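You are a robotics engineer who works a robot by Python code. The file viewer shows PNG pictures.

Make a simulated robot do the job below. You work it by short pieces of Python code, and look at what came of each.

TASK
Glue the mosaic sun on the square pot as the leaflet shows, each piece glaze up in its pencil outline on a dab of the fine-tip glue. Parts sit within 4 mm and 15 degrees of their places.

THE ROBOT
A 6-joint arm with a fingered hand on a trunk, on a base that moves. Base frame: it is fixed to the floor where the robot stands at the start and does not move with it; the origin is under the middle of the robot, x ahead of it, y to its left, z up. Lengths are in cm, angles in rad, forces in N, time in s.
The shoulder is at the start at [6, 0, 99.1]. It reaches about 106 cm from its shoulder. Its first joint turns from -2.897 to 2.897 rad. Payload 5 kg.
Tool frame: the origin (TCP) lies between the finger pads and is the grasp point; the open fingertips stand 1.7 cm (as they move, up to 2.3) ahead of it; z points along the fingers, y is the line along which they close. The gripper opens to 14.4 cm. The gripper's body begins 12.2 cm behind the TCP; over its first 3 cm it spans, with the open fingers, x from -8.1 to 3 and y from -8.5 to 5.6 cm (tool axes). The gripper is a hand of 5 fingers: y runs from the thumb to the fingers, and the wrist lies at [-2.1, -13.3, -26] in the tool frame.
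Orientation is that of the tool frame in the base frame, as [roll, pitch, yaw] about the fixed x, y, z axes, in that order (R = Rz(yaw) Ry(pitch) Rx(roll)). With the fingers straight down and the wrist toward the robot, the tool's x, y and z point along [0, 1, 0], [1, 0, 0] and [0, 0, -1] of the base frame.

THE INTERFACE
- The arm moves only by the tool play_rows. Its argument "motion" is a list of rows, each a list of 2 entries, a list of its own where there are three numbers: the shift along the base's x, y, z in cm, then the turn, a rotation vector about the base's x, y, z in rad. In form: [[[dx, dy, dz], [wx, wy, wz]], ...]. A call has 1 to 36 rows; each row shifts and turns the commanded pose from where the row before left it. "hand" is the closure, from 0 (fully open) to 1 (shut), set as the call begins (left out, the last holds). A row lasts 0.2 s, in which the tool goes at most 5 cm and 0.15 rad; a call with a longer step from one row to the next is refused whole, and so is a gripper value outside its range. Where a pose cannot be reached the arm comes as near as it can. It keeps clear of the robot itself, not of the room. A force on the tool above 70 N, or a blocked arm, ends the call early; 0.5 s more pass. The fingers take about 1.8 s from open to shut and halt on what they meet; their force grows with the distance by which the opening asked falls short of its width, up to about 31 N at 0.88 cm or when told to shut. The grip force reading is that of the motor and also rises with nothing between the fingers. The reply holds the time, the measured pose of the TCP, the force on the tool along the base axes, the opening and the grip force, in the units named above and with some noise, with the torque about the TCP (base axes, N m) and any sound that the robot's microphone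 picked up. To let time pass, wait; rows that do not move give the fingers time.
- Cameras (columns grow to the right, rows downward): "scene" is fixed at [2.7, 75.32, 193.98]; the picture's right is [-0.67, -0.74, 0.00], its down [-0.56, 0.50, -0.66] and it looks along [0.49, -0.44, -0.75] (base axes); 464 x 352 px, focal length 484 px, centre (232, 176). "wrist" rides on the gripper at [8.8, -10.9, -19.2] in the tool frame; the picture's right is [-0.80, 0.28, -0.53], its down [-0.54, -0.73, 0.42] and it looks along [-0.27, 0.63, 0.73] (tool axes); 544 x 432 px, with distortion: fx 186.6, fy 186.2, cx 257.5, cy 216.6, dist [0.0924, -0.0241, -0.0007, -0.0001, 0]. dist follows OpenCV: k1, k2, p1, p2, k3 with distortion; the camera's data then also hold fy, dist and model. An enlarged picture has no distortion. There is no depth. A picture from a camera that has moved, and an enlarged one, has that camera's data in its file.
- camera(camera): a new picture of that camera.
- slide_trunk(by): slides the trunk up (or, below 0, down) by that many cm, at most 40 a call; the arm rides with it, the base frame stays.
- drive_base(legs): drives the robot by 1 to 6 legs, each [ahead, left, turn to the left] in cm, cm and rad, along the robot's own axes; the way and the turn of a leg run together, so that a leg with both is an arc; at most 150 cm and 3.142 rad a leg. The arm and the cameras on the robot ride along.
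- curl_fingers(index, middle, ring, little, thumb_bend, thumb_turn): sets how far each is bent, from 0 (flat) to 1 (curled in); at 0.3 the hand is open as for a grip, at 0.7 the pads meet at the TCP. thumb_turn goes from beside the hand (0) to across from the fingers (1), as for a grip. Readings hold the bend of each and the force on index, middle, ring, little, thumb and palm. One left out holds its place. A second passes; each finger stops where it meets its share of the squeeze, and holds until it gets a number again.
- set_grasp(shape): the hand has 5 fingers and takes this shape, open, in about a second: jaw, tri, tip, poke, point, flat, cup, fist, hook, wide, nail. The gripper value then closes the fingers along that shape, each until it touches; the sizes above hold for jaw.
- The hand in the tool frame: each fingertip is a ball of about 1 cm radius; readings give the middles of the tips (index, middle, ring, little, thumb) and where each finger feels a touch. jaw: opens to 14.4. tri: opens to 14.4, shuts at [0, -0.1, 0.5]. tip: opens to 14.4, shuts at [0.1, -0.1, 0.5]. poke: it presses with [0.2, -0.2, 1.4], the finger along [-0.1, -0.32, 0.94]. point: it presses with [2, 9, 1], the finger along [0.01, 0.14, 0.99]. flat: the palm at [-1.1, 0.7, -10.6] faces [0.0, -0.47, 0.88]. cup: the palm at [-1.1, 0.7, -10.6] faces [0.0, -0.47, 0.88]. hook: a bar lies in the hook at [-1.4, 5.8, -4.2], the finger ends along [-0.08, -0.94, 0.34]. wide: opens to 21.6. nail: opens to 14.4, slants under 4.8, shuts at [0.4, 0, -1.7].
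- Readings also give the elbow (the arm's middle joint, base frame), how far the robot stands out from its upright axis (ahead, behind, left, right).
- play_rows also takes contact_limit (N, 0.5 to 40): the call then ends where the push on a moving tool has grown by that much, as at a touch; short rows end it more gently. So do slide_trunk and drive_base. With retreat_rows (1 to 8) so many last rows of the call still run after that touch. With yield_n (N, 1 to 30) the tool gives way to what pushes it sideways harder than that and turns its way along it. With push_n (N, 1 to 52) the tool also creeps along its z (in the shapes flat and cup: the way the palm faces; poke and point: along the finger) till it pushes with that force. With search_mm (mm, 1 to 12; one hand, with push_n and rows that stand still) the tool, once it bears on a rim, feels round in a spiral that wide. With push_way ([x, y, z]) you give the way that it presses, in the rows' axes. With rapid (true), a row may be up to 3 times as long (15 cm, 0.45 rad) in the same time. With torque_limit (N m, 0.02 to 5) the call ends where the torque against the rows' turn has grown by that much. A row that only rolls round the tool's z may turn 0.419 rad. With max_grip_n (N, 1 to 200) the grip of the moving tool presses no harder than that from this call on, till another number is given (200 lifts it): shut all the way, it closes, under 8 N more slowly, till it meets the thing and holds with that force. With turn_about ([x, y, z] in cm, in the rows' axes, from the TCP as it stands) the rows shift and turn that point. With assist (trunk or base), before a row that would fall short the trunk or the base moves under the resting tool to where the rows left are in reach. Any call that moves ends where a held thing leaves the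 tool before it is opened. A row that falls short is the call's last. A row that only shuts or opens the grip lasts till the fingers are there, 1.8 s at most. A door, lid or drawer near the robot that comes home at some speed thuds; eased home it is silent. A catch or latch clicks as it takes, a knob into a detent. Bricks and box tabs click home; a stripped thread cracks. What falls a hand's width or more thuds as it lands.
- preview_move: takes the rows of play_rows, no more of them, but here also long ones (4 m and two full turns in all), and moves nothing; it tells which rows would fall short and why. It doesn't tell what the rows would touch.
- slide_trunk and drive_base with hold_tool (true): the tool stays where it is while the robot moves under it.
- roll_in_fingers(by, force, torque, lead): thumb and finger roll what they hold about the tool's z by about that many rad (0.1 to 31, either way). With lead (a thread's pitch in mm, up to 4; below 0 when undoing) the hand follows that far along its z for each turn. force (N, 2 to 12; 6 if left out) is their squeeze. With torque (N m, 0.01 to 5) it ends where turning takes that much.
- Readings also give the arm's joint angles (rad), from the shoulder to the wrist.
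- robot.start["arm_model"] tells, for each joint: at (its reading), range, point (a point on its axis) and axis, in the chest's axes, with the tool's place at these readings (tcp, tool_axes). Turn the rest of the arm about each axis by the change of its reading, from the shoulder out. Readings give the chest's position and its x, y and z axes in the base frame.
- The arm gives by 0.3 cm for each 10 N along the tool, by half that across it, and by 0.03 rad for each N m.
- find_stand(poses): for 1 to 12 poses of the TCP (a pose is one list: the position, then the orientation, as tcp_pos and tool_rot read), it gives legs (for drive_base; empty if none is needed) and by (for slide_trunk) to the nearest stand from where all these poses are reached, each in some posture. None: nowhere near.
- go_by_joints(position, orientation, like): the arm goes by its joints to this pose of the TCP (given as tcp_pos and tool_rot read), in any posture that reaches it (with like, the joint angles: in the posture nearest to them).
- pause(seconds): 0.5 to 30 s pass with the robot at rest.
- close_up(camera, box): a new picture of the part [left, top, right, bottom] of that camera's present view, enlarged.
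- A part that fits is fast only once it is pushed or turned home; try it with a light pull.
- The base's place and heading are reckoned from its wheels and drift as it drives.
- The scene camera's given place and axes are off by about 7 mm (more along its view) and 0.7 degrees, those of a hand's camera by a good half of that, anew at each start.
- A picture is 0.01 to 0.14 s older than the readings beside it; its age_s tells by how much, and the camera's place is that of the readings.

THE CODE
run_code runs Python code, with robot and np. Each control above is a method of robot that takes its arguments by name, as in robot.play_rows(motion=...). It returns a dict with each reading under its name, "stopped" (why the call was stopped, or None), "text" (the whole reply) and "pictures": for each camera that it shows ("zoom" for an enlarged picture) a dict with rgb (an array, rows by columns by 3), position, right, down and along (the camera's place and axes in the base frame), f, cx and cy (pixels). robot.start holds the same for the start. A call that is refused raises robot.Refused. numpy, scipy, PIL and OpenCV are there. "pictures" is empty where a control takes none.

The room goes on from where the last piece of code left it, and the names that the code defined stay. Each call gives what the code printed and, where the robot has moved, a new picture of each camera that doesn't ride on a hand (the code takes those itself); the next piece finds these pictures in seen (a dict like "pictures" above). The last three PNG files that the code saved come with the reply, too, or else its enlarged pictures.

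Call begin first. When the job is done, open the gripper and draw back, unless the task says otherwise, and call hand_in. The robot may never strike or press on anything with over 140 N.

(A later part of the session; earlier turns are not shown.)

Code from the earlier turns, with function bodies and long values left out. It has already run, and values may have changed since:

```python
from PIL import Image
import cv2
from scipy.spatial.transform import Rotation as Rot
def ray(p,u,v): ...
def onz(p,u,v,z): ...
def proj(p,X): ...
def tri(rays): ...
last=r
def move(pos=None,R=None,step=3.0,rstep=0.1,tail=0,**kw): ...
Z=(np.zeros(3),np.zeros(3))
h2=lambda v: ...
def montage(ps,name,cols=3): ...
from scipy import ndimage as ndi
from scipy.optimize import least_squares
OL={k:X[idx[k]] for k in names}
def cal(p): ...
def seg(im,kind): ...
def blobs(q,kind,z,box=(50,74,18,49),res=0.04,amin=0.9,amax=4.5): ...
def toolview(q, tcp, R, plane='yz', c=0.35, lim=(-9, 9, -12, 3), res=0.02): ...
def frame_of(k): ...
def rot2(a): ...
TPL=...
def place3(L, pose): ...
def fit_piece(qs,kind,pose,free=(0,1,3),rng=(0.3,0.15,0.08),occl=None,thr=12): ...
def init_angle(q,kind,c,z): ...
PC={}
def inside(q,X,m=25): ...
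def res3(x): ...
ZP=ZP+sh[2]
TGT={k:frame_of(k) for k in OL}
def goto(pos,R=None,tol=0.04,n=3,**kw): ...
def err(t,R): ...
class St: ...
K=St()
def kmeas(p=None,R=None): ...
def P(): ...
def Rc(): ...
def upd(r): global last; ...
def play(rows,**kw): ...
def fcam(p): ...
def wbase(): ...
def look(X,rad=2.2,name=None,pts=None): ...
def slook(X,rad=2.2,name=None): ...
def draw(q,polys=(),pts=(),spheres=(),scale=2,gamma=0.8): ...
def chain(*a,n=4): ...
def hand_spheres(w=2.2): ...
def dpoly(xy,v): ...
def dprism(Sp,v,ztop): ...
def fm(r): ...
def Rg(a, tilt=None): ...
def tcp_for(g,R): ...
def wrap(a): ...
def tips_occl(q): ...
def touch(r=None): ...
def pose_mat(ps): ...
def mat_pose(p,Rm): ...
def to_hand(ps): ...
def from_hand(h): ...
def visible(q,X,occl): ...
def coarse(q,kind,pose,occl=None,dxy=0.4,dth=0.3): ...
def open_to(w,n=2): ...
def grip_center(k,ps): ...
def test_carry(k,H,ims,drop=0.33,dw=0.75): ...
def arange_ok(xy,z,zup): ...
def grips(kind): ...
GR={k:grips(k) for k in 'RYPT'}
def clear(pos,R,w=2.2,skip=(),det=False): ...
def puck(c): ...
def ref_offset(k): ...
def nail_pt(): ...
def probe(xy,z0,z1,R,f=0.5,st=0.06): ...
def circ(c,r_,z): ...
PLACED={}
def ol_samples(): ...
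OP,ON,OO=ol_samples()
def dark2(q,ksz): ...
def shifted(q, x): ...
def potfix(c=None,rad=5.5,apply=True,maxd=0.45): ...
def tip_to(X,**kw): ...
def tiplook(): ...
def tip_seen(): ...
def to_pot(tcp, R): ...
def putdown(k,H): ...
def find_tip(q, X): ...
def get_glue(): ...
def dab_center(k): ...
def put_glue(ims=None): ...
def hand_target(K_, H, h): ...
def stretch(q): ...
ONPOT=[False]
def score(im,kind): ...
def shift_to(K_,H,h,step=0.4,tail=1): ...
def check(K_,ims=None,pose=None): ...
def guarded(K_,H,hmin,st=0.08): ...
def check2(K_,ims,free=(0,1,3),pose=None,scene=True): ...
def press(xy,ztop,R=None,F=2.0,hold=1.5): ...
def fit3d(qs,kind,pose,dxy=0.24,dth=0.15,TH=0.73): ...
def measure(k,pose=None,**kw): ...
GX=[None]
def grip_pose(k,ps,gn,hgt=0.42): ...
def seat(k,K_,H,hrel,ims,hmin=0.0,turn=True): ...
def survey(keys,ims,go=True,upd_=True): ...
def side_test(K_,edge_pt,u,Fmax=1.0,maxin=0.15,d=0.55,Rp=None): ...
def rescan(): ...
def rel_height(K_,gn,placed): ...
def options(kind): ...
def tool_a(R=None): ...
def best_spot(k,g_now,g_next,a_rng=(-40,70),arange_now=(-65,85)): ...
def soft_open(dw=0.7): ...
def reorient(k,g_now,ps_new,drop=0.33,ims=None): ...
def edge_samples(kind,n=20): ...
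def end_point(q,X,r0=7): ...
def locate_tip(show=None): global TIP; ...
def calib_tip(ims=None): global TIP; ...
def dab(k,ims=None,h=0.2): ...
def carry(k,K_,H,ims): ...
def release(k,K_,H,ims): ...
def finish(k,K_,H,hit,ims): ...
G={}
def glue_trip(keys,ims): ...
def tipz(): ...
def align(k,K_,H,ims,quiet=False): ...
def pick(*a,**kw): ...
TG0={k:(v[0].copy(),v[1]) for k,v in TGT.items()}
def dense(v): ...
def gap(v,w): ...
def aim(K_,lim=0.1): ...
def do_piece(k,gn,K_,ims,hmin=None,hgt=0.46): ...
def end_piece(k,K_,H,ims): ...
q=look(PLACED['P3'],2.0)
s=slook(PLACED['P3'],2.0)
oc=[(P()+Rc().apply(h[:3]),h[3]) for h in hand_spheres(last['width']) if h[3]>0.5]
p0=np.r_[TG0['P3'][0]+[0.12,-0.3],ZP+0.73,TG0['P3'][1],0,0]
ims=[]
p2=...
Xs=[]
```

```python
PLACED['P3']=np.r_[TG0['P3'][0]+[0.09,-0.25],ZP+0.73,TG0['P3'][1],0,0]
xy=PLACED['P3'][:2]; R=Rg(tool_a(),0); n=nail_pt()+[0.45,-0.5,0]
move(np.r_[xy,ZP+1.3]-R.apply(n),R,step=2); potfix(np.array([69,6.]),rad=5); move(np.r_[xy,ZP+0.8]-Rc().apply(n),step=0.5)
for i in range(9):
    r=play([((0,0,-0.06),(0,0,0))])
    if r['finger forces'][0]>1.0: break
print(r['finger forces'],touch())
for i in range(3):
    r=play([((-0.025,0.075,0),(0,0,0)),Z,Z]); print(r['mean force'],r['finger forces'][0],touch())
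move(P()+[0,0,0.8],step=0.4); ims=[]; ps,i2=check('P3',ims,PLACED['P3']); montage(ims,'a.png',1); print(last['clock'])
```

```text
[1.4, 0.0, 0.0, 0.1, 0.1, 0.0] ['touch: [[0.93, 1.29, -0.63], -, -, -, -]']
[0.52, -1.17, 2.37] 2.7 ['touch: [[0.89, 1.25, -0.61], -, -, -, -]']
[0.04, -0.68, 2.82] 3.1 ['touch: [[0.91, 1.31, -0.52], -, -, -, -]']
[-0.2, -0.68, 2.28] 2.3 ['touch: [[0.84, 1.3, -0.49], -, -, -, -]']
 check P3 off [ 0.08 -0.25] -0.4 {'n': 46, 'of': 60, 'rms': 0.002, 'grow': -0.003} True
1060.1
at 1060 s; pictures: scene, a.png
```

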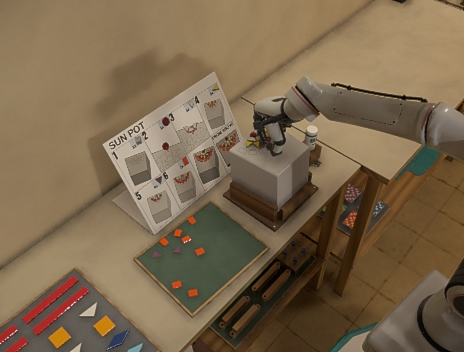

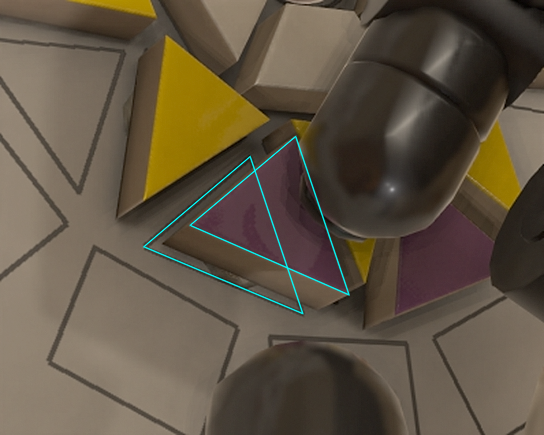

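```python
PLACED['P3']=ps
def _align(k,K_,H,ims,quiet=False):
    kind=K_[0]
    info,q=potfix(TGT[K_][0]+Rc().apply([1.5,0,0])[:2],rad=5)
    if not(info and info['good'] and info['n']>50): info,q=potfix(np.array([69.5,4.]),rad=7.5)
    assert info and info['good'],info
    pp=from_hand(H); ps,i2,im=measure(k,pp,dxy=0.2,dth=0.12); c,th=TGT[K_]; q=measure.q
    okf=i2['n']>=10 and i2['rms']<0.013
    if okf: H=to_hand(ps)
    else: print(' FIT REJECTED',i2); ps=pp
    e=wrap(ps[3]-th); e=wrap(2*e)/2 if kind=='R' else e
    print(' align',info['x'],info['n'],'| hand',(ps-pp)[[0,1,3]].round(2),i2['n'],i2['rms'],i2['grow'],'| off',(ps[:2]-c).round(2),'h',round(ps[2]-0.73-ZP,2),round(np.degrees(e),1),last['width'],last['fingertips'][0][2],last['fingertips'][4][2])
    if ims is not None: ims.append(draw(q,[place3(TPL[kind],ps),OL[K_]],scale=1))
    align.ok=okf; align.off=ps[:2]-c; align.h=ps[2]-0.73-ZP; return H
def do_piece(k,gn,K_,ims,hmin=None,hgt=0.46,stop=False):
    hp=rel_height(K_,gn,list(PLACED)); hmin=(max(0.1,hp-0.08) if hp>0.05 else 0.0) if hmin is None else hmin; print('==',k,gn,K_,'h',hp)
    if P()[2]>97: move([P()[0],P()[1],104.0],step=2.5)
    tmp=[]; H=pick(k,gn,ims=tmp,hgt=hgt); ims.append(tmp[-1]); PC.pop(k); G['H']=H
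    want=TGT[K_]; R=hand_target(K_,H,1)[1]; G['want']=want
    TGT[K_]=(want[0]-R.apply([0.05,0,0])[:2]*min(1,hmin/0.28),want[1])
    H=carry(k,K_,H,None); G['H']=H; H,hit=seat(k,K_,H,max(hmin,0.2)+0.02,None,hmin=hmin); G['H']=H
    if hit and align.h>0.12: play([((0,0,0.13),(0,0,0)),Z]); H=align(k,K_,H,None); G['H']=H
    for i in range(2):
        if np.linalg.norm(align.off)>0.085 and align.h>0.22: play([(np.r_[-0.7*align.off,0],(0,0,0)),Z]); H=align(k,K_,H,None); G['H']=H
    ims.append(draw(measure.q,[place3(TPL[K_[0]],from_hand(H)),OL[K_]],scale=1))
    assert np.linalg.norm(align.off)<0.12 and align.h<0.58 and align.ok
    if not stop: end_piece(k,K_,H,ims)
for K_ in ['P1','P4']: aim(K_,0.08)
ims=[]
try:
    glue_trip(['P4','P1'],ims); do_piece('p1','bt','P4',ims)
finally: montage(ims,'a.png',3); print(last['clock'])
```

```text
P1 nominal {'T1': 1.01, 'Y2': 0.37, 'Y1': 0.22, 'P2': 1.26} aim [-0.08  0.  ] {'T1': 1.03, 'Y2': 0.35, 'Y1': 0.3, 'P2': 1.21}
P4 nominal {'T3': 0.94, 'Y4': 0.23, 'Y5': 0.17, 'P3': 1.26} aim [-0.06  0.02] {'T3': 0.99, 'Y4': 0.24, 'Y5': 0.23, 'P3': 1.26}
bottle 2.81 [1.8, 2.2, 0.1, 0.0, 3.4, 0.0] ['touch: [[0.82, 1.35, 0.59], [-0.93, 1.63, 0.6], -, -, [-0.14, -1.92, 0.36]]']
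 weight [-0.13, 0.22, 0.36] 2.74
 tip [-0.06 -0.    7.99] both
 dab P4 [array([ 0.02, -0.05]), array([ 0.06, -0.14]), array([ 0.02, -0.07])] [ 0.01 -0.01  0.31] 1083.5
 dab P1 [array([0.09, 0.09]), array([ 0., -0.]), array([-0.09, -0.04])] [-0.03 -0.04  0.13] 1088.1
 seat [ 68.85 -16.19  89.69] None [0.03, 0.07, -0.84] [0.3, -0.3, -0.8]
== p1 bt P4 h 0.36
pick p1 bt -19 {'rim': 0.47, 'r2': 1.22, 'leaf': 2.01, 'p2': 3.25}
 seen [ 0.02 -0.09 -0.  ] {'n': 36, 'of': 60, 'rms': 0.001, 'grow': -0.004} w 1.96 []
 closed 0.97 ['touch: [[0.51, 0.68, -0.72], -, -, -, [0.49, -1.07, -0.67]]'] [-0.07 -0.03 -0.  ] {'n': 29, 'of': 60, 'rms': 0.002, 'grow': 0.007}
 lifted 0.96 None ['touch: [[0.52, 0.78, -0.69], -, -, -, [0.57, -1.16, -0.7]]'] [-0.02  0.    0.  ] {'n': 29, 'of': 60, 'rms': 0.001, 'grow': 0.009}
 align [-0.14, 0.03, -0.01] 101 | hand [ 0.1 -0.1  0. ] 24 0.001 -0.004 | off [-0.09 -0.08] h 1.53 0.1 0.92 -1.46 -1.77
 align [0.05, 0.11, 0.0] 70 | hand [-0.  0. -0.] 26 0.002 -0.006 | off [0.05 0.13] h 0.89 0.0 0.92 -1.46 -1.77
1119.4
Traceback (most recent call last):
  File "code117", line 21, in do_piece
    H=carry(k,K_,H,None); G['H']=H; H,hit=seat(k,K_,H,max(hmin,0.2)+0.02,None,hmin=hmin); G['H']=H
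                                          ~~~~^^^^^^^^^^^^^^^^^^^^^^^^^^^^^^^^^^^^^^^^^^
  File "code89", line 5, in seat
    play([(np.r_[-0.7*off,dz],(0,0,0)),Z]); H=align(k,K_,H,None)
                                              ~~~~~^^^^^^^^^^^^^
  File "code109", line 5, in align
    return _align(k,K_,(H[0]+[0,0,dz],H[1]),ims)
  File "code117", line 6, in _align
    assert info and info['good'],info
           ^^^^^^^^^^^^^^^^^^^^^
AssertionError: {'x': [-0.03, -0.0, -0.01], 'r': [0.0, 0.0, 0.0], 'n': 69, 'of': 140, 'rms': 0.001, 'good': False}
at 1119 s; pictures: scene, a.png
```

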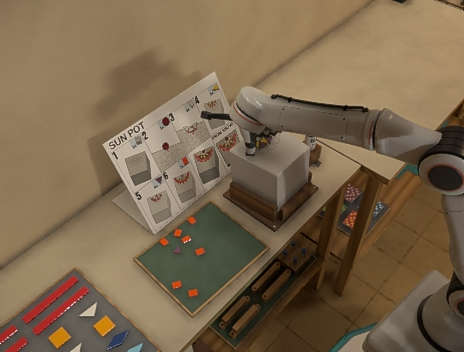

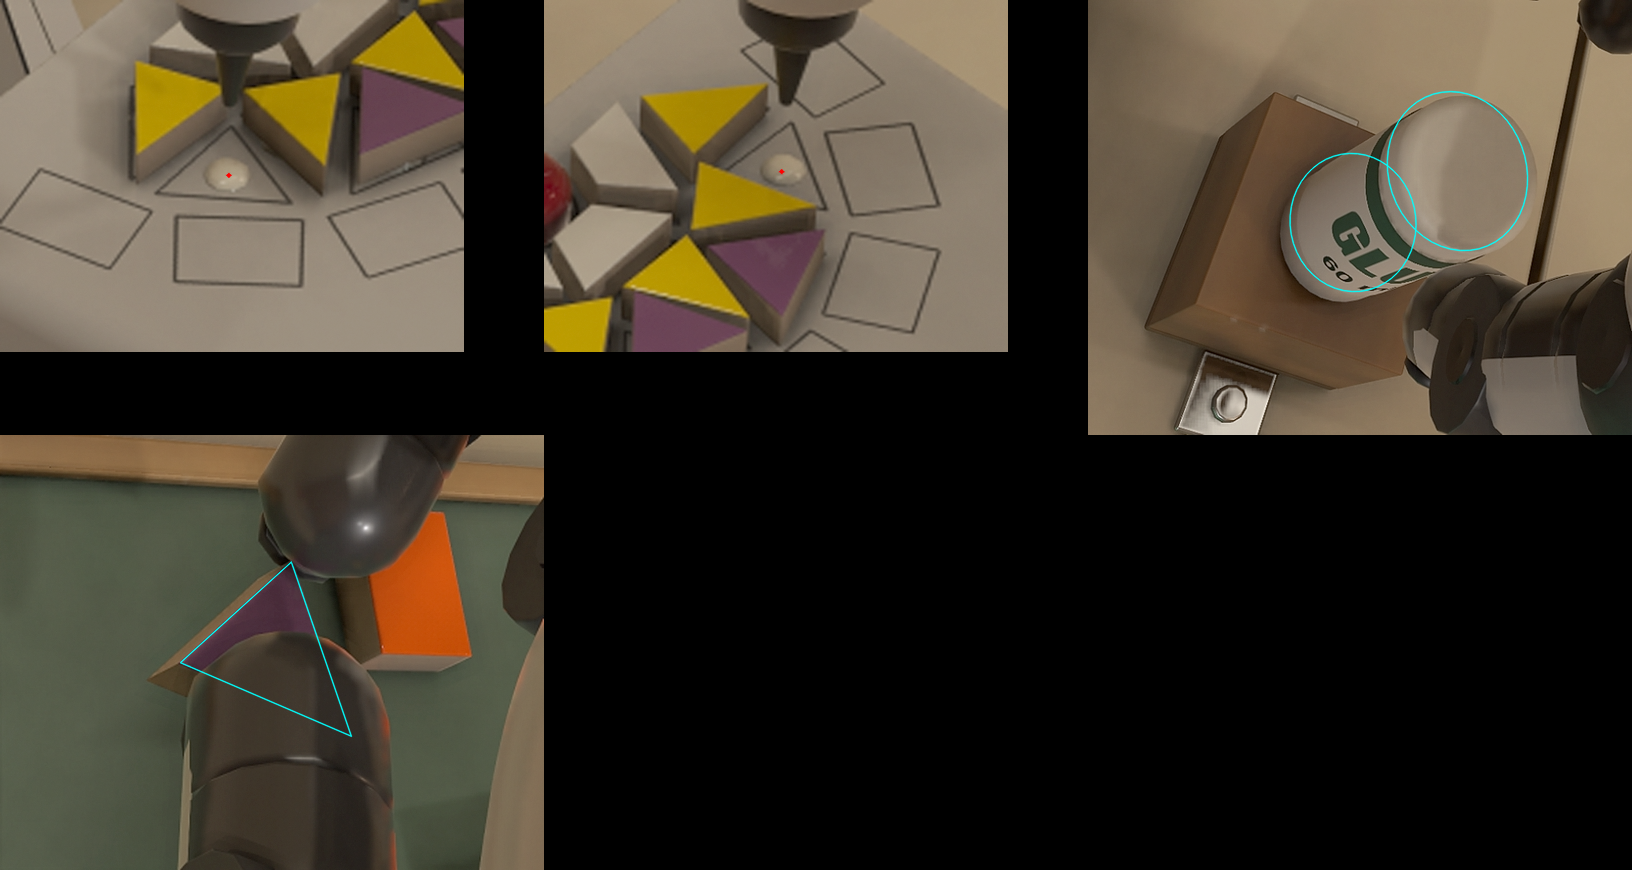

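```python
def potfix(c=None,rad=5.5,apply=True,maxd=0.4):
    c=(P()+Rc().apply([2.5,0,0]))[:2] if c is None else c
    q=look(np.r_[c[:2],ZP],rad); X=np.c_[OP,np.full(len(OP),ZP)]
    pxcm=q['f']/np.linalg.norm(np.r_[c[:2],ZP]-q['position']); D=dark2(q,int(pxcm*0.16)//2*2+3)
    oc=[(q['tcp']+q['R'].apply(h[:3]),h[3]+0.1) for h in hand_spheres(last['width']) if h[3]>0.5 and h[2]>-14] if last['shape']=='nail' else [(q['tcp']+q['R'].apply([0,0,z]),2.0) for z in (0,2,4)]+[(q['tcp']+q['R'].apply(v),1.4) for v in [(0,-2.7,0.4),(0,-4,-2),(0,-5,-5)]]+[(q['tcp']+q['R'].apply([0,-5,-9]),2.7)]
    def inpic(X): uv=proj(q,X); return (uv[:,0]>10)&(uv[:,1]>10)&(uv[:,0]<D.shape[1]-10)&(uv[:,1]<D.shape[0]-10)
    ok=visible(q,X,oc)&inpic(X); d=(q['position']-X); d=d[:,:2]/d[:,2:]
    for k,ps in PLACED.items():
        v=place3(TPL[k[0]],ps)[:,:2]
        for h in (0,0.35,0.75): ok&=dpoly(OP+d*h,v)[0]>0.12
    F=[(X[ok],np.c_[ON[ok],np.zeros(ok.sum())],D,cv2.GaussianBlur(D,(0,0),pxcm*0.03),False)]
    for kind in 'YR':
        L,N=edge_samples(kind,10); Xs=[place3(L,ps) for k,ps in PLACED.items() if k[0]==kind and k in SURE]; Ns=[np.c_[N@rot2(ps[3]).T,np.zeros(len(N))] for k,ps in PLACED.items() if k[0]==kind and k in SURE]
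        if Xs:
            Xs=np.vstack(Xs); Ns=np.vstack(Ns); o=visible(q,Xs,oc)&inpic(Xs); s_=score(q['rgb'],kind)/150; F.append((Xs[o],Ns[o],s_,s_,True))
    F=[f for f in F if len(f[0])]; tot=sum(len(f[0]) for f in F)
    if tot<15: print('potfix: few',tot); return None,q
    def smp(q_,I,X): uv=proj(q_,X); return ndi.map_coordinates(I,[uv[:,1],uv[:,0]],order=1)
    def resp(q_,f,X,N,blur=False,w=0.04):
        return np.clip(smp(q_,f[2],X-N*w)-smp(q_,f[2],X+N*w),0,0.4) if f[4] else smp(q_,f[3] if blur else f[2],X)
    ds=np.arange(-maxd,maxd+0.01,0.04); DD=np.array([[a,b,0] for a in ds for b in ds]); sc=0
    for f in F: sc=sc+resp(q,f,(f[0][None]+DD[:,None]).reshape(-1,3),np.tile(f[1],(len(DD),1)),True,0.05).reshape(len(DD),-1).sum(1)
    sc=sc*(1-0.5*(DD**2).sum(1)); x=np.r_[-DD[sc.argmax()],0,0,0]
    for rg in (0.12,0.07):
        qq=shifted(q,x); o=np.linspace(-rg,rg,25); XX=[];NN=[];DL=[]
        for f in F:
            X,N=f[:2]; w=(resp(qq,f,(X[:,None]+N[:,None]*o[None,:,None]).reshape(-1,3),np.repeat(N,25,0),w=0.025) if not f[4] else
                          smp(qq,f[2],(X[:,None]+N[:,None]*(o[None,:,None]-0.025)).reshape(-1,3))-smp(qq,f[2],(X[:,None]+N[:,None]*(o[None,:,None]+0.025)).reshape(-1,3))).reshape(len(X),-1)
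            gm=w.max(1); kk=w.argmax(1); g=(gm>0.1)&(kk>0)&(kk<24); w=np.clip(w-0.5*gm[:,None],0,None)+1e-9; off=(w*o).sum(1)/w.sum(1)
            XX.append(X[g]); NN.append(N[g]); DL.append((X+N*off[:,None]-qq['position'])[g]@np.c_[qq['right'],qq['down'],qq['along']])
        XX=np.vstack(XX); NN=np.vstack(NN); dl=np.vstack(DL)
        def rs(x):
            q_=shifted(q,x); dw=dl@np.array([q_['right'],q_['down'],q_['along']]); h=q_['position']+dw*((XX[:,2:]-q_['position'][2])/dw[:,2:])
            return np.r_[((h-XX)*NN).sum(1)/0.03,x[:3]/0.1,x[3:]/0.003]
        s=least_squares(rs,x,loss='soft_l1'); x=s.x
    e=s.fun[:-6]*0.03; info=dict(x=x[:3].round(2).tolist(),r=x[3:].round(3).tolist(),n=int((np.abs(e)<0.04).sum()),of=tot,rms=round(float(np.sqrt(np.median(e**2))),3))
    good=info['n']>=25 and info['n']>0.45*tot; info['good']=good
    if apply and good:
        K.p=K.p+x[:3]; K.R=Rot.from_rotvec(x[3:])*K.R; K.vp=0.012**2; K.vr=0.0007**2; q=shifted(q,x)
    return info,q
SURE={'Y1','Y2','Y3','Y4','Y5'}
for c_,rad in [(TGT['P4'][0]+Rc().apply([1.5,0,0])[:2],5),(np.array([69.5,4.]),7.5)]:
    info,q=potfix(c_,rad,apply=False); print(info)
info,q=potfix(TGT['P4'][0]+Rc().apply([1.5,0,0])[:2],5)
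Image.fromarray(draw(q,[place3(TPL[k[0]],v) for k,v in PLACED.items() if k[0]=='Y']+[OL[k] for k in OL if k[0]=='R'],scale=2)).save('a.png')
```

```text
{'x': [-0.02, 0.01, 0.01], 'r': [0.002, -0.001, 0.001], 'n': 120, 'of': 137, 'rms': 0.004, 'good': True}
{'x': [-0.03, 0.0, -0.0], 'r': [0.001, -0.002, 0.0], 'n': 111, 'of': 137, 'rms': 0.004, 'good': True}
at 1119 s; pictures: a.png
```

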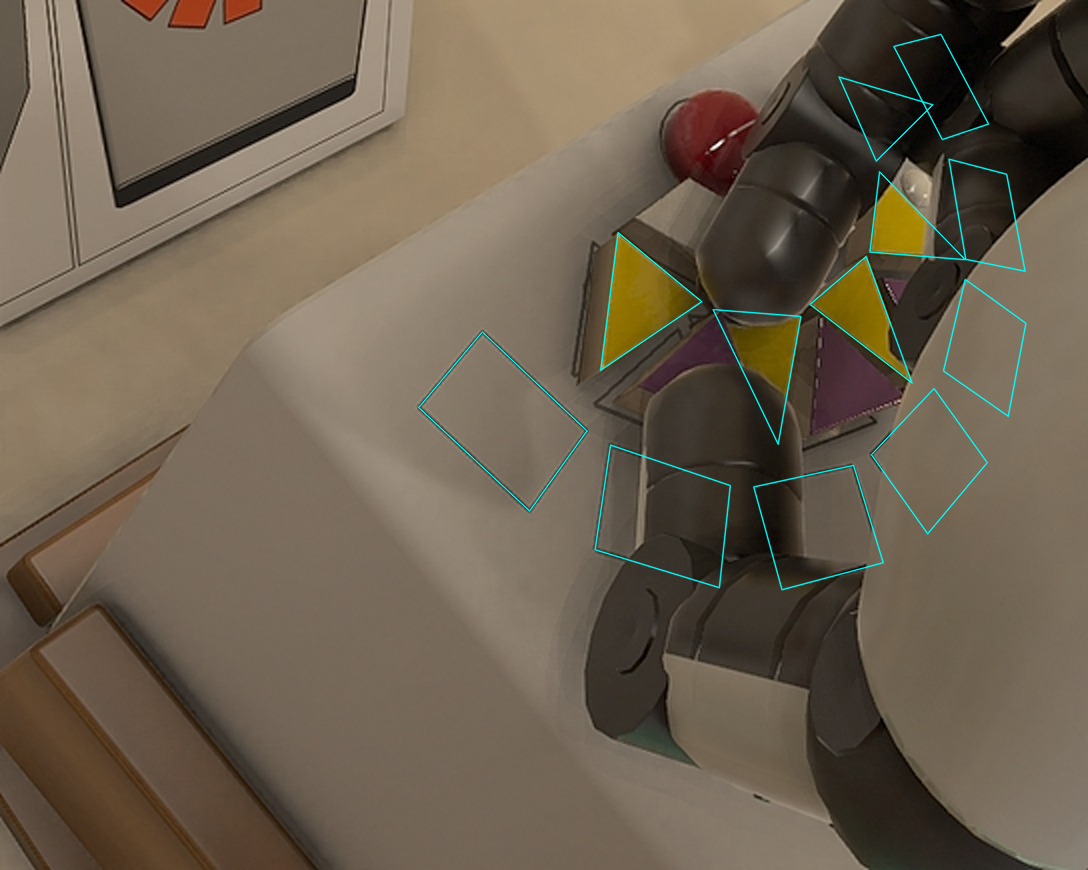

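```python
def resume(k,K_,H,hmin,ims,stop=False):
    H=align(k,K_,H,None); H,hit=seat(k,K_,H,max(hmin,0.2)+0.02,None,hmin=hmin,turn=False); G['H']=H
    if hit and align.h>0.12: play([((0,0,0.13),(0,0,0)),Z]); H=align(k,K_,H,None); G['H']=H
    for i in range(2):
        if np.linalg.norm(align.off)>0.085 and align.h>0.22: play([(np.r_[-0.7*align.off,0],(0,0,0)),Z]); H=align(k,K_,H,None); G['H']=H
    ims.append(draw(measure.q,[place3(TPL[K_[0]],from_hand(H)),OL[K_]],scale=1))
    assert np.linalg.norm(align.off)<0.12 and align.h<0.58 and align.ok
    if not stop: end_piece(k,K_,H,ims)
ims=[]
try: resume('p1','P4',G['H'],0.28,ims)
finally: montage(ims,'a.png',2); print(last['clock'])
```

```text
align [0.0, 0.0, -0.0] 102 | hand [-0.  0. -0.] 26 0.001 -0.005 | off [-0.01  0.04] h 0.52 0.1 0.92 -1.46 -1.77
 align [0.03, 0.01, 0.02] 112 | hand [-0. -0.  0.] 26 0.002 -0.005 | off [0.02 0.04] h 0.54 0.2 0.92 -1.46 -1.77
 down to h 0.28 hit False [0.12, 0.12, -0.18] [3.6 3.5] [3.4, 0.1, 0.0, 0.0, 3.1, 0.0] ['touch: [[0.49, 0.84, -0.62], -, -, -, [0.64, -1.02, -0.72]]']
 align [-0.05, 0.04, -0.02] 106 | hand [-0.01  0.02 -0.  ] 25 0.001 -0.005 | off [-0.03  0.08] h 0.25 0.2 0.91 -1.46 -1.77
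 align [-0.05, -0.0, 0.01] 105 | hand [ 0.   -0.01 -0.  ] 23 0.001 -0.005 | off [-0.06  0.01] h 0.25 0.2 0.91 -1.46 -1.77
 released at 1126.2 glue age 43
 check P4 off [-0.17  0.09] -0.1 {'n': 33, 'of': 60, 'rms': 0.001, 'grow': -0.006} True
 press: first -0.06 end -0.13 [3.3, 0.1, 0.0, 0.0, 0.0, 0.0] [0.1, 0.2, 2.6] ['touch: [[0.88, 1.21, -0.57], -, -, -, -]']
 check P4 off [-0.16  0.1 ] -0.1 {'n': 40, 'of': 60, 'rms': 0.002, 'grow': -0.001} True
1132.9
at 1133 s; pictures: scene, a.png
```

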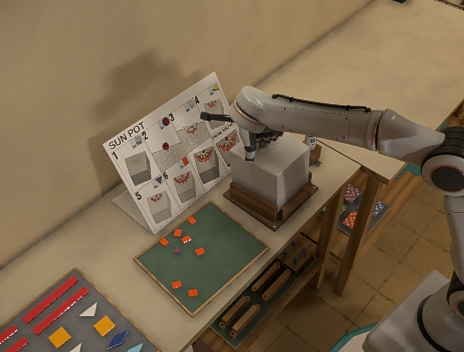

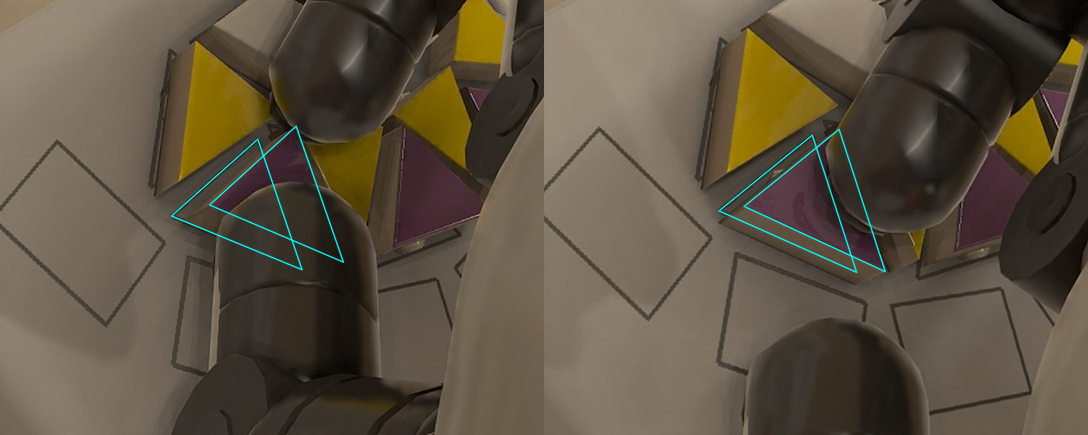

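```python
TGT['P1']=(TG0['P1'][0]+[-0.05,-0.02],TG0['P1'][1]); ims=[]
try: GX[0]=0.24; do_piece('p2','mt','P1',ims)
finally: GX[0]=None; montage(ims,'a.png',3); print(last['clock'])
```

```text
== p2 mt P1 h 0.36
pick p2 mt 66 {'r5': 0.45, 'r4': 1.44, 'r2': 1.67, 'rim': 3.24}
 seen [ 0.1  -0.08  0.  ] {'n': 29, 'of': 60, 'rms': 0.002, 'grow': 0.0} w 1.97 []
 closed 1.21 ['touch: [[0.52, 0.9, -0.7], -, -, -, [0.46, -1.12, -0.61]]'] [-0.02  0.08 -0.  ] {'n': 27, 'of': 60, 'rms': 0.002, 'grow': 0.0}
 lifted 1.17 None ['touch: [[0.53, 0.91, -0.69], -, -, -, [0.6, -1.03, -0.72]]'] [-0.    0.02  0.  ] {'n': 27, 'of': 60, 'rms': 0.003, 'grow': 0.0}
 align [0.06, 0.03, 0.04] 165 | hand [ 0.03  0.04 -0.  ] 26 0.002 -0.0 | off [0.11 0.08] h 1.72 0.0 1.17 -1.63 -1.74
 align [-0.13, 0.02, 0.04] 161 | hand [ 0. -0.  0.] 25 0.003 0.0 | off [-0.14  0.02] h 0.95 0.1 1.17 -1.63 -1.74
 align [0.01, -0.05, -0.04] 142 | hand [-0.    0.01 -0.  ] 26 0.003 -0.0 | off [-0.02 -0.04] h 0.48 0.0 1.17 -1.63 -1.74
 down to h 0.28 hit False [-0.16, 0.09, 0.23] [2.7 2.8] [2.8, 0.1, 0.0, 0.0, 2.8, 0.1] ['touch: [[0.55, 0.87, -0.66], -, -, -, [0.54, -1.14, -0.72]]']
 align [-0.05, -0.03, 0.02] 135 | hand [-0.  0.  0.] 26 0.005 -0.0 | off [-0.06 -0.07] h 0.3 0.2 1.17 -1.63 -1.74
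 align [-0.04, -0.05, 0.01] 135 | hand [ 0.  0. -0.] 26 0.004 -0.0 | off [-0.06 -0.07] h 0.3 0.1 1.17 -1.63 -1.74
 align [-0.01, 0.07, -0.01] 132 | hand [-0. -0.  0.] 26 0.006 0.0 | off [-0.03  0.06] h 0.29 0.2 1.17 -1.63 -1.74
 released at 1160.7 glue age 73
 check P1 off [-0.03  0.04] 0.4 {'n': 31, 'of': 60, 'rms': 0.002, 'grow': -0.003} True
 press: first 0.01 end -0.2 [4.8, 0.0, 0.0, 0.0, 0.1, 0.0] [-0.4, -0.1, 3.8] ['touch: [[0.9, 1.39, -0.51], -, -, -, -]']
 check P1 off [-0.    0.05] 0.1 {'n': 46, 'of': 60, 'rms': 0.002, 'grow': 0.001} True
1167.3
at 1167 s; pictures: scene, a.png
```

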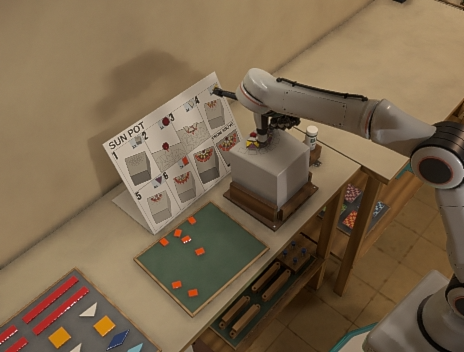

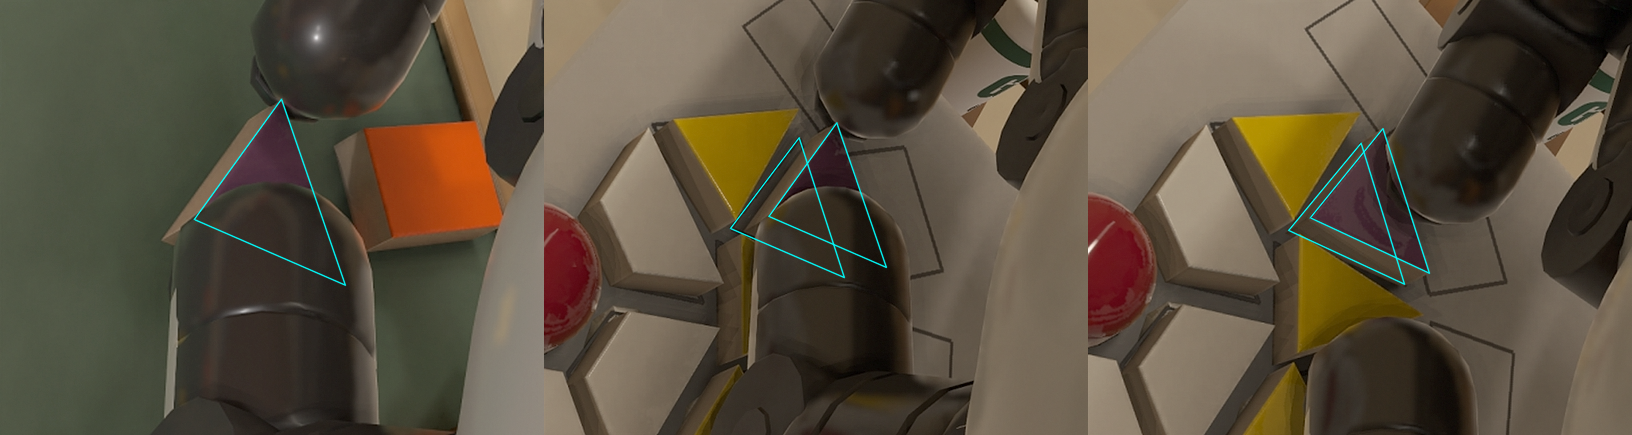

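```python
ims=[]; survey(['Y1','Y2','Y3','Y4','Y5','P1','P2','P3','P4'],ims,upd_=False); montage(ims,'a.png',2); rescan(); options('R')
for K_ in ['R%d'%i for i in range(1,8)]:
    c,th=TG0[K_]; v=TPL['R']@rot2(th).T+c
    print(K_,{n:round(float(gap(v,place3(TPL[n[0]],p)[:,:2])),2) for n,p in PLACED.items() if n!='C' and np.linalg.norm(p[:2]-c)<3.3})
```

```text
{'x': [0.0, 0.0, -0.0], 'r': [-0.0, 0.0, -0.0], 'n': 396, 'of': 410, 'rms': 0.016, 'good': True}
Y1 wrist [-0.06  0.16] 0.4 {'n': 60, 'of': 60, 'rms': 0.001, 'grow': -0.004} scene [-0.04  0.16] 0.2 {'n': 60, 'of': 60, 'rms': 0.002, 'grow': -0.005}
Y2 wrist [-0.04  0.1 ] -0.8 {'n': 60, 'of': 60, 'rms': 0.0, 'grow': -0.003} scene [-0.01  0.09] -1.1 {'n': 60, 'of': 60, 'rms': 0.002, 'grow': -0.003}
Y3 wrist [0.05 0.01] -0.4 {'n': 60, 'of': 60, 'rms': 0.001, 'grow': -0.005} scene [ 0.1 -0. ] -0.8 {'n': 60, 'of': 60, 'rms': 0.003, 'grow': -0.014}
Y4 wrist [-0.1   0.08] 1.3 {'n': 60, 'of': 60, 'rms': 0.001, 'grow': -0.006} scene [-0.05  0.06] 1.1 {'n': 60, 'of': 60, 'rms': 0.002, 'grow': -0.003}
Y5 wrist [-0.13  0.04] 1.2 {'n': 60, 'of': 60, 'rms': 0.001, 'grow': -0.011} scene [-0.08  0.02] 1.0 {'n': 60, 'of': 60, 'rms': 0.002, 'grow': -0.003}
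P1 wrist [0.05 0.07] 0.4 {'n': 60, 'of': 60, 'rms': 0.002, 'grow': -0.004} scene [0.07 0.07] 0.2 {'n': 60, 'of': 60, 'rms': 0.003, 'grow': -0.006}
P2 wrist [-0.16  0.16] 2.1 {'n': 60, 'of': 60, 'rms': 0.001, 'grow': -0.005} scene [-0.12  0.15] 1.9 {'n': 60, 'of': 60, 'rms': 0.002, 'grow': -0.002}
P3 wrist [ 0.09 -0.24] -0.1 {'n': 56, 'of': 60, 'rms': 0.001, 'grow': -0.006} scene [ 0.13 -0.25] -0.4 {'n': 53, 'of': 60, 'rms': 0.002, 'grow': -0.001}
P4 wrist [-0.15  0.13] -0.0 {'n': 60, 'of': 60, 'rms': 0.001, 'grow': -0.003} scene [-0.1   0.12] -0.2 {'n': 60, 'of': 60, 'rms': 0.002, 'grow': -0.001}
r1 [-0.  0.  0.] 80 True | r2 [-0.  0.  0.] 80 True | r3 [-0.  0.  0.] 80 True | r4 [-0.  0. -0.] 80 True | r5 [ 0. -0. -0.] 80 True | r6 [ 0. -0.  0.] 80 True | r7 [0. 0. 0.] 80 True | 
r1:  n0 83 (leaf 0.45) n1 -97 (rim 0.29) l1 -7 (rim 0.12)
r2:  n0 90 (r3 0.04) n1 -90 (r3 0.26) l1 0 (rim 0.12)
r3:  n0 36 (r4 -0.01) l1 -54 (rim 0.16)
r4:  n1 -9 (r3 0.04) l0 -99 (r2 0.87) l1 81 (r2 1.27)
r5:  n1 -18 (r4 0.68) l1 72 (r4 3.11)
r6:  n1 -27 (rim 0.48) l1 63 (rim 0.16)
r7:  n1 -30 (rim 0.69) l1 60 (rim 0.77)
R1:  n0 82 h=0.12/0.12 l1 -8 h=0.0/0.4
R2:  n0 56 h=0.32/0.32 l1 -34 h=0.0/0.4
R3:  n0 30 h=0.36/0.36 l1 -60 h=0.0/0.4
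R4:  n0 5 h=0.36/0.36 l1 -85 h=0.0/0.4
R5:  n0 -20 h=0.32/0.32 l0 70 h=0.0/0.4
R6:  n0 -46 h=0.4/0.4 l0 44 h=0.0/0.4
R7:  n0 -72 h=0.32/0.32 l0 18 h=0.0/0.4
R1 {'Y1': 0.63, 'P1': 0.47}
R2 {'Y2': 0.86, 'P1': 0.43}
R3 {'Y2': 0.59, 'P2': 0.31}
R4 {'Y3': 0.55, 'P2': 0.16, 'P3': 0.38}
R5 {'Y4': 0.47, 'P3': 0.51, 'P4': 0.61}
R6 {'Y4': 0.69, 'Y5': 1.04, 'P4': 0.21}
R7 {'Y5': 0.46, 'P4': 0.26}
at 1172 s; pictures: scene, a.png
```

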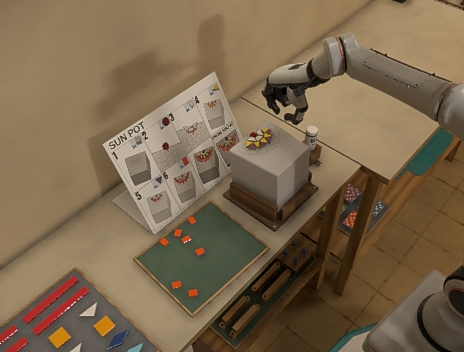

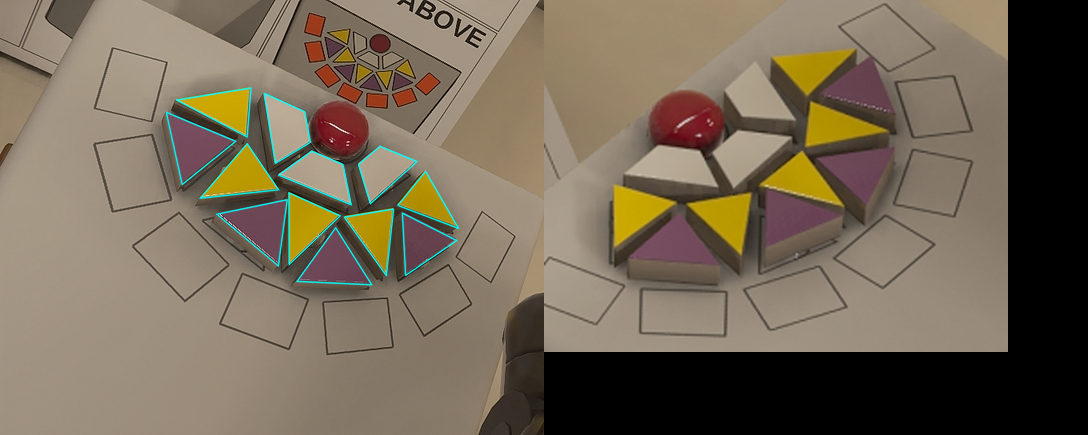

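```python
for k,g in [('r1','l1'),('r1','n0'),('r2','l1'),('r3','n0'),('r3','l1'),('r4','l1'),('r5','l1'),('r6','n1'),('r7','l1')]:
    t,R,w=grip_pose(k,PC[k],g,0.46); print(k,g,round(np.degrees(tool_a(R))),clear(t,R,w-0.05,skip=(k,)))
def hand_target(K_,H,h):
    c,th=TGT[K_]; pp=from_hand(H); d=wrap(th-pp[3]); a=tool_a()+d
    if K_[0]=='R':
        a=wrap(a)
        if abs(wrap(a-APL[0]))>np.pi/2: a=wrap(a+np.pi)
    R=Rg(a); return np.r_[c,ZP+0.73+h]-R.apply(H[0]),R
APL=[0.0]
def check(K_,ims=None,pose=None):
    ONPOT[0]=True; c,th=TGT[K_]; p0=np.r_[c,ZP+0.73,th,0,0] if pose is None else pose
    info,q=potfix(c+Rc().apply([1.5,0,0])[:2],rad=5)
    if not(info and info['good'] and info['n']>50): info,q=potfix(np.array([69.5,4.]),rad=7.5)
    ps,i2,im=measure(K_,p0,dxy=0.32,dth=0.21); ONPOT[0]=False
    print(' check',K_,'off',(ps[:2]-c).round(2),round(np.degrees(wrap(ps[3]-th)),1),i2,info and info['good'])
    if ims is not None: ims.append(draw(measure.q,[place3(TPL[K_[0]],ps),OL[K_]],scale=1))
    return ps,i2
def do_rect(k,gn,K_,gp,ims,**kw):
    APL[0]=wrap(TG0[K_][1]+GR['R'][gp][1]); hp=rel_height(K_,gp,list(PLACED)); print('place grip',gp,round(np.degrees(APL[0])),hp)
    do_piece(k,gn,K_,ims,hmin=(max(0.1,hp-0.08) if hp>0.05 else 0.0),**kw); SURE.add(K_)
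ims=[]
try:
    glue_trip(['R1','R7'],ims); do_rect('r5','l1','R1','l1',ims)
finally: montage(ims,'a.png',3); print(last['clock'])
```

```text
r1 l1 -7 {'rim': 0.16, 'leaf': 0.77, 'r4': 2.61, 'r3': 3.17}
r1 n0 83 {'leaf': 0.47, 'pot': 0.48, 'rim': 0.54, 'r3': 0.72}
r2 l1 0 {'rim': 0.16, 'leaf': 0.19, 'r3': 2.69, 'r4': 3.05}
r3 n0 36 {'r4': 0.02, 'rim': 0.19, 'leaf': 0.92, 'r2': 1.63}
r3 l1 -54 {'rim': 0.2, 'r2': 0.77, 'r4': 0.82, 'r1': 1.25}
r4 l1 81 {'r2': 1.29, 'r3': 1.35, 'r1': 2.94, 'leaf': 3.43}
r5 l1 72 {'r4': 3.15, 'r3': 4.05, 'r2': 4.39, 'r1': 5.37}
r6 n1 -27 {'rim': 0.5, 'r7': 1.71, 'r5': 5.03, 'r2': 6.91}
r7 l1 60 {'rim': 0.81, 'r6': 1.78, 'r5': 6.69, 'leaf': 15.04}
bottle 2.58 [2.6, 1.5, 0.0, 0.0, 4.4, 0.0] ['touch: [[0.91, 1.52, 0.57], [-0.93, 1.74, 0.53], -, -, [-0.11, -1.78, 0.48]]']
 weight [-0.33, 0.11, 0.21] 2.58
 tip [0.13 0.08 8.14] both
 dab R1 [array([ 0.09, -0.08]), array([0.01, 0.01]), array([0.02, 0.02])] [0.07 0.06 0.24] 1192.1
 dab R7 [array([-0.05,  0.07]), array([-0.,  0.]), array([0.07, 0.  ])] [-0.02 -0.03  0.28] 1198.0
 seat [ 68.8  -16.27  89.72] None [-0.35, 0.26, 1.04] [-0.2, -1.0, 0.7]
place grip l1 -7 0.0
== r5 l1 R1 h 0.0
pick r5 l1 74 {'r4': 3.15, 'r3': 4.05, 'r2': 4.39, 'r1': 5.37}
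 seen [ 0.04 -0.02  0.  ] {'n': 50, 'of': 80, 'rms': 0.001, 'grow': 0.008} w 2.35 []
 closed 1.53 ['touch: [[-0.17, 0.97, -0.78], -, -, -, [-0.12, -1.21, -0.72]]'] [0.01 0.01 0.02] {'n': 35, 'of': 80, 'rms': 0.001, 'grow': 0.01}
 lifted 1.51 None ['touch: [[-0.2, 0.99, -0.8], -, -, -, [-0.29, -1.18, -0.74]]'] [-0.01 -0.01 -0.  ] {'n': 35, 'of': 80, 'rms': 0.001, 'grow': 0.014}
 align [-0.11, -0.01, 0.07] 262 | hand [0.07 0.05 0.01] 37 0.002 0.022 | off [-0.13  0.04] h 1.68 0.4 1.35 -1.5 -1.78
 align [0.12, -0.09, -0.06] 249 | hand [-0.01 -0.01 -0.03] 35 0.002 0.023 | off [ 0.13 -0.11] h 0.75 -2.0 1.34 -1.5 -1.78
 align [-0.03, 0.01, -0.04] 236 | hand [ 0.01 -0.    0.  ] 37 0.001 0.025 | off [ 0.02 -0.02] h 0.4 -1.8 1.34 -1.5 -1.78
 down to h 0.0 hit True [-0.06, 0.11, 1.03] [4. 4.] [3.9, 0.1, 0.0, 0.0, 3.9, 0.0] ['touch: [[-0.29, 1.05, -0.75], -, -, -, [-0.34, -1.06, -0.69]]']
 align [-0.03, 0.09, -0.03] 230 | hand [ 0.1  -0.11  0.05] 32 0.001 0.025 | off [ 0.12 -0.02] h -0.08 0.8 1.32 -1.49 -1.66
1238.0
Traceback (most recent call last):
  File "code122", line 23, in <module>
    glue_trip(['R1','R7'],ims); do_rect('r5','l1','R1','l1',ims)
                                ~~~~~~~^^^^^^^^^^^^^^^^^^^^^^^^^
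  File "code122", line 20, in do_rect
    do_piece(k,gn,K_,ims,hmin=(max(0.1,hp-0.08) if hp>0.05 else 0.0),**kw); SURE.add(K_)
    ~~~~~~~~^^^^^^^^^^^^^^^^^^^^^^^^^^^^^^^^^^^^^^^^^^^^^^^^^^^^^^^^^^^^^^
  File "code117", line 26, in do_piece
    assert np.linalg.norm(align.off)<0.12 and align.h<0.58 and align.ok
           ^^^^^^^^^^^^^^^^^^^^^^^^^^^^^^^^^^^^^^^^^^^^^^^^^^^^^^^^^^^^
AssertionError
at 1238 s; pictures: scene, a.png
```

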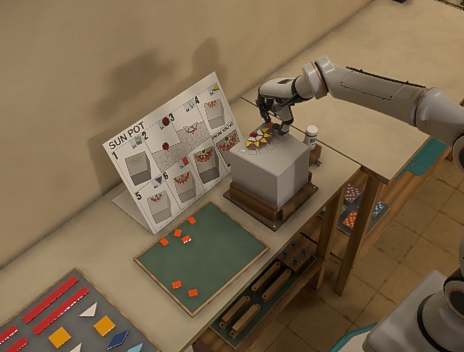

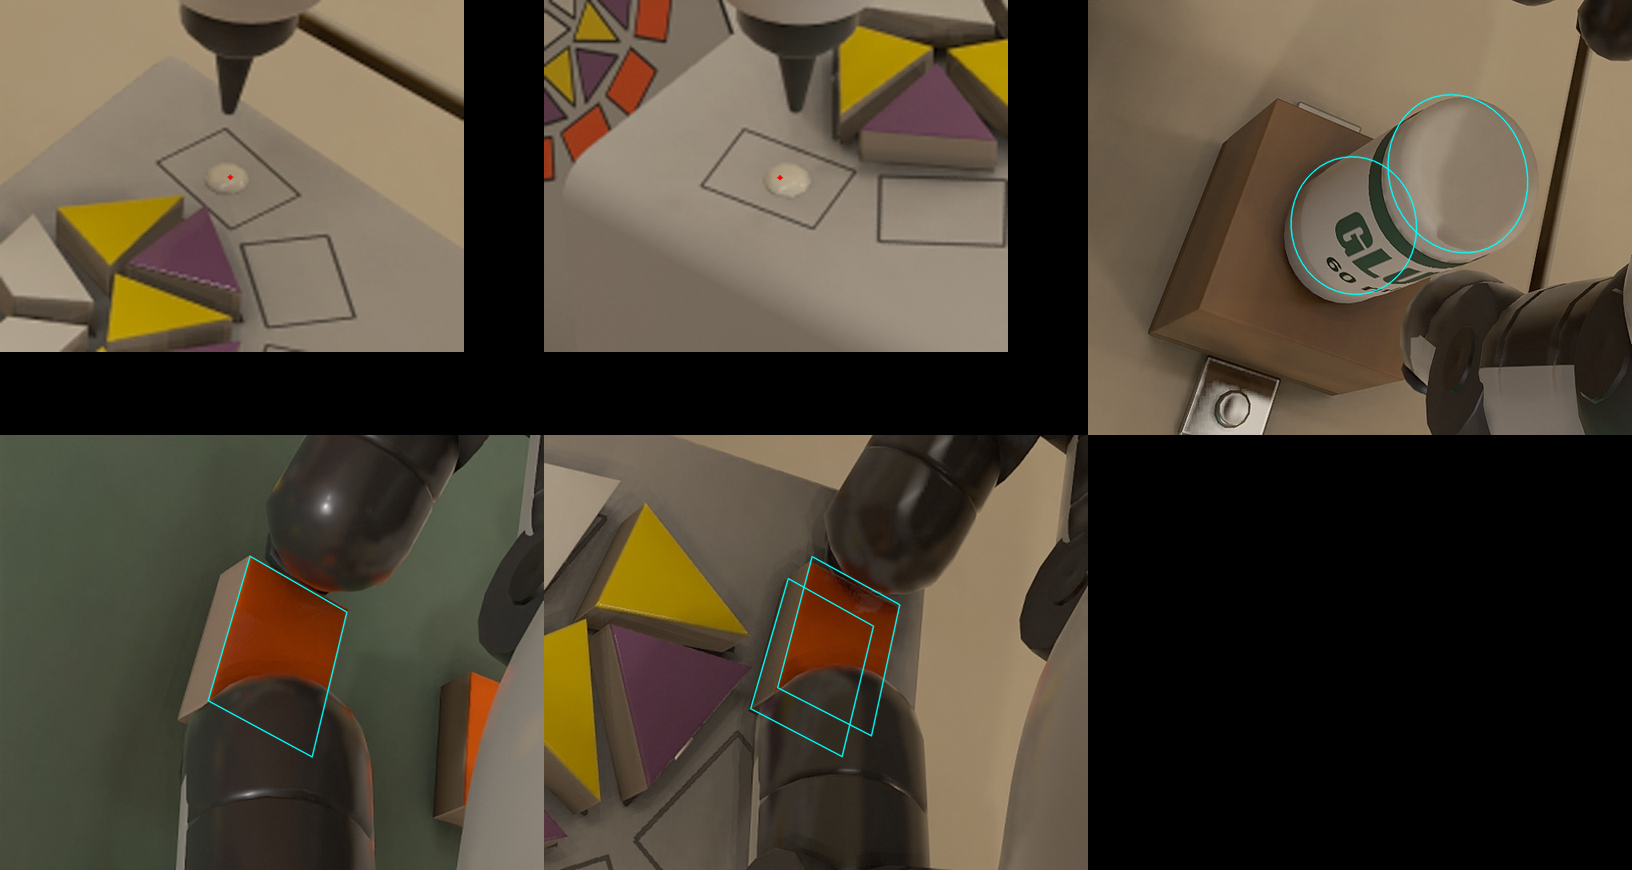

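```python
def do_piece(k,gn,K_,ims,hmin=None,hgt=0.46,stop=False):
    print('==',k,gn,K_,hmin)
    if P()[2]>97: move([P()[0],P()[1],104.0],step=2.5)
    tmp=[]; H=pick(k,gn,ims=tmp,hgt=hgt); ims.append(tmp[-1]); PC.pop(k); G['H']=H
    want=TGT[K_]; R=hand_target(K_,H,1)[1]; G['want']=want
    TGT[K_]=(want[0]-R.apply([0.05,-0.03,0])[:2]*min(1,hmin/0.28),want[1])
    H=carry(k,K_,H,None); G['H']=H; H,hit=seat(k,K_,H,max(hmin,0.2)+0.02,None,hmin=hmin); G['H']=H
    if hit and align.h>0.12: play([((0,0,0.13),(0,0,0)),Z]); H=align(k,K_,H,None); G['H']=H
    for i in range(2):
        if np.linalg.norm(align.off)>0.085 and align.h>0.22: play([(np.r_[-0.7*align.off,0],(0,0,0)),Z]); H=align(k,K_,H,None); G['H']=H
    ims.append(draw(measure.q,[place3(TPL[K_[0]],from_hand(H)),OL[K_]],scale=1))
    assert np.linalg.norm(align.off)<(0.12 if align.h>0.12 else 0.2) and align.h<0.58 and align.ok
    if not stop: end_piece(k,K_,H,ims)
ims=[]
try:
    end_piece('r5','R1',G['H'],ims); SURE.add('R1'); do_rect('r7','l1','R7','l0',ims)
finally: montage(ims,'a.png',2); print(last['clock'])
```

```text
released at 1240.4 glue age 48
 check R1 off [-0.01  0.09] -1.4 {'n': 50, 'of': 80, 'rms': 0.002, 'grow': 0.004} True
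 press: first -0.13 end -0.13 [2.7, 0.1, 0.1, 0.0, 0.0, 0.0] [0.6, -0.7, 3.1] ['touch: [[0.82, 1.49, -0.48], -, -, -, -]']
 check R1 off [-0.04  0.15] -1.6 {'n': 61, 'of': 80, 'rms': 0.002, 'grow': 0.005} True
place grip l0 20 0.0
== r7 l1 R7 0.0
pick r7 l1 61 {'rim': 0.81, 'r6': 1.78, 'leaf': 15.04, 'pot': 16.54}
 seen [ 0.07 -0.02  0.  ] {'n': 49, 'of': 80, 'rms': 0.0, 'grow': 0.004} w 2.15 []
 closed 1.32 ['touch: [[-0.18, 0.94, -0.65], -, -, -, [-0.35, -1.21, -0.73]]'] [-0.03 -0.06  0.01] {'n': 32, 'of': 80, 'rms': 0.001, 'grow': 0.004}
 lifted 1.32 None ['touch: [[-0.23, 1.04, -0.73], -, -, -, [-0.25, -1.3, -0.61]]'] [ 0.01 -0.04  0.  ] {'n': 33, 'of': 80, 'rms': 0.001, 'grow': 0.021}
 align [0.0, 0.0, -0.0] 144 | hand [-0.02 -0.   -0.01] 31 0.001 0.026 | off [-0.13  0.18] h 1.63 -0.7 1.31 -1.52 -1.68
 align [0.0, 0.0, 0.0] 142 | hand [0. 0. 0.] 31 0.001 0.027 | off [-0.03 -0.04] h 0.81 0.2 1.31 -1.52 -1.68
 align [-0.09, -0.02, 0.01] 126 | hand [0. 0. 0.] 31 0.001 0.026 | off [-0.12 -0.06] h 0.45 0.2 1.31 -1.52 -1.68
 align [0.04, 0.03, -0.03] 133 | hand [-0. -0. -0.] 31 0.001 0.027 | off [ 0.02 -0.  ] h 0.42 0.2 1.31 -1.52 -1.68
 down to h 0.0 hit False [-0.38, 0.0, 0.43] [3.3 3.3] [3.3, 0.1, 0.0, 0.0, 3.3, 0.1] ['touch: [[-0.24, 0.94, -0.67], -, -, -, [-0.23, -1.18, -0.7]]']
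 align [0.04, 0.07, 0.07] 129 | hand [-0. -0. -0.] 31 0.001 0.027 | off [0.06 0.08] h 0.1 0.2 1.31 -1.52 -1.68
 released at 1275.7 glue age 78
 check R7 off [0.09 0.05] -1.0 {'n': 48, 'of': 80, 'rms': 0.001, 'grow': 0.002} True
 press: first -0.06 end -0.2 [2.2, 0.0, 0.1, 0.1, 0.0, 0.0] [1.0, -1.1, 2.0] ['touch: [[0.91, 1.43, -0.61], -, -, -, -]']
 check R7 off [0.03 0.08] -1.1 {'n': 54, 'of': 80, 'rms': 0.001, 'grow': 0.005} True
1282.3
at 1282 s; pictures: scene, a.png
```

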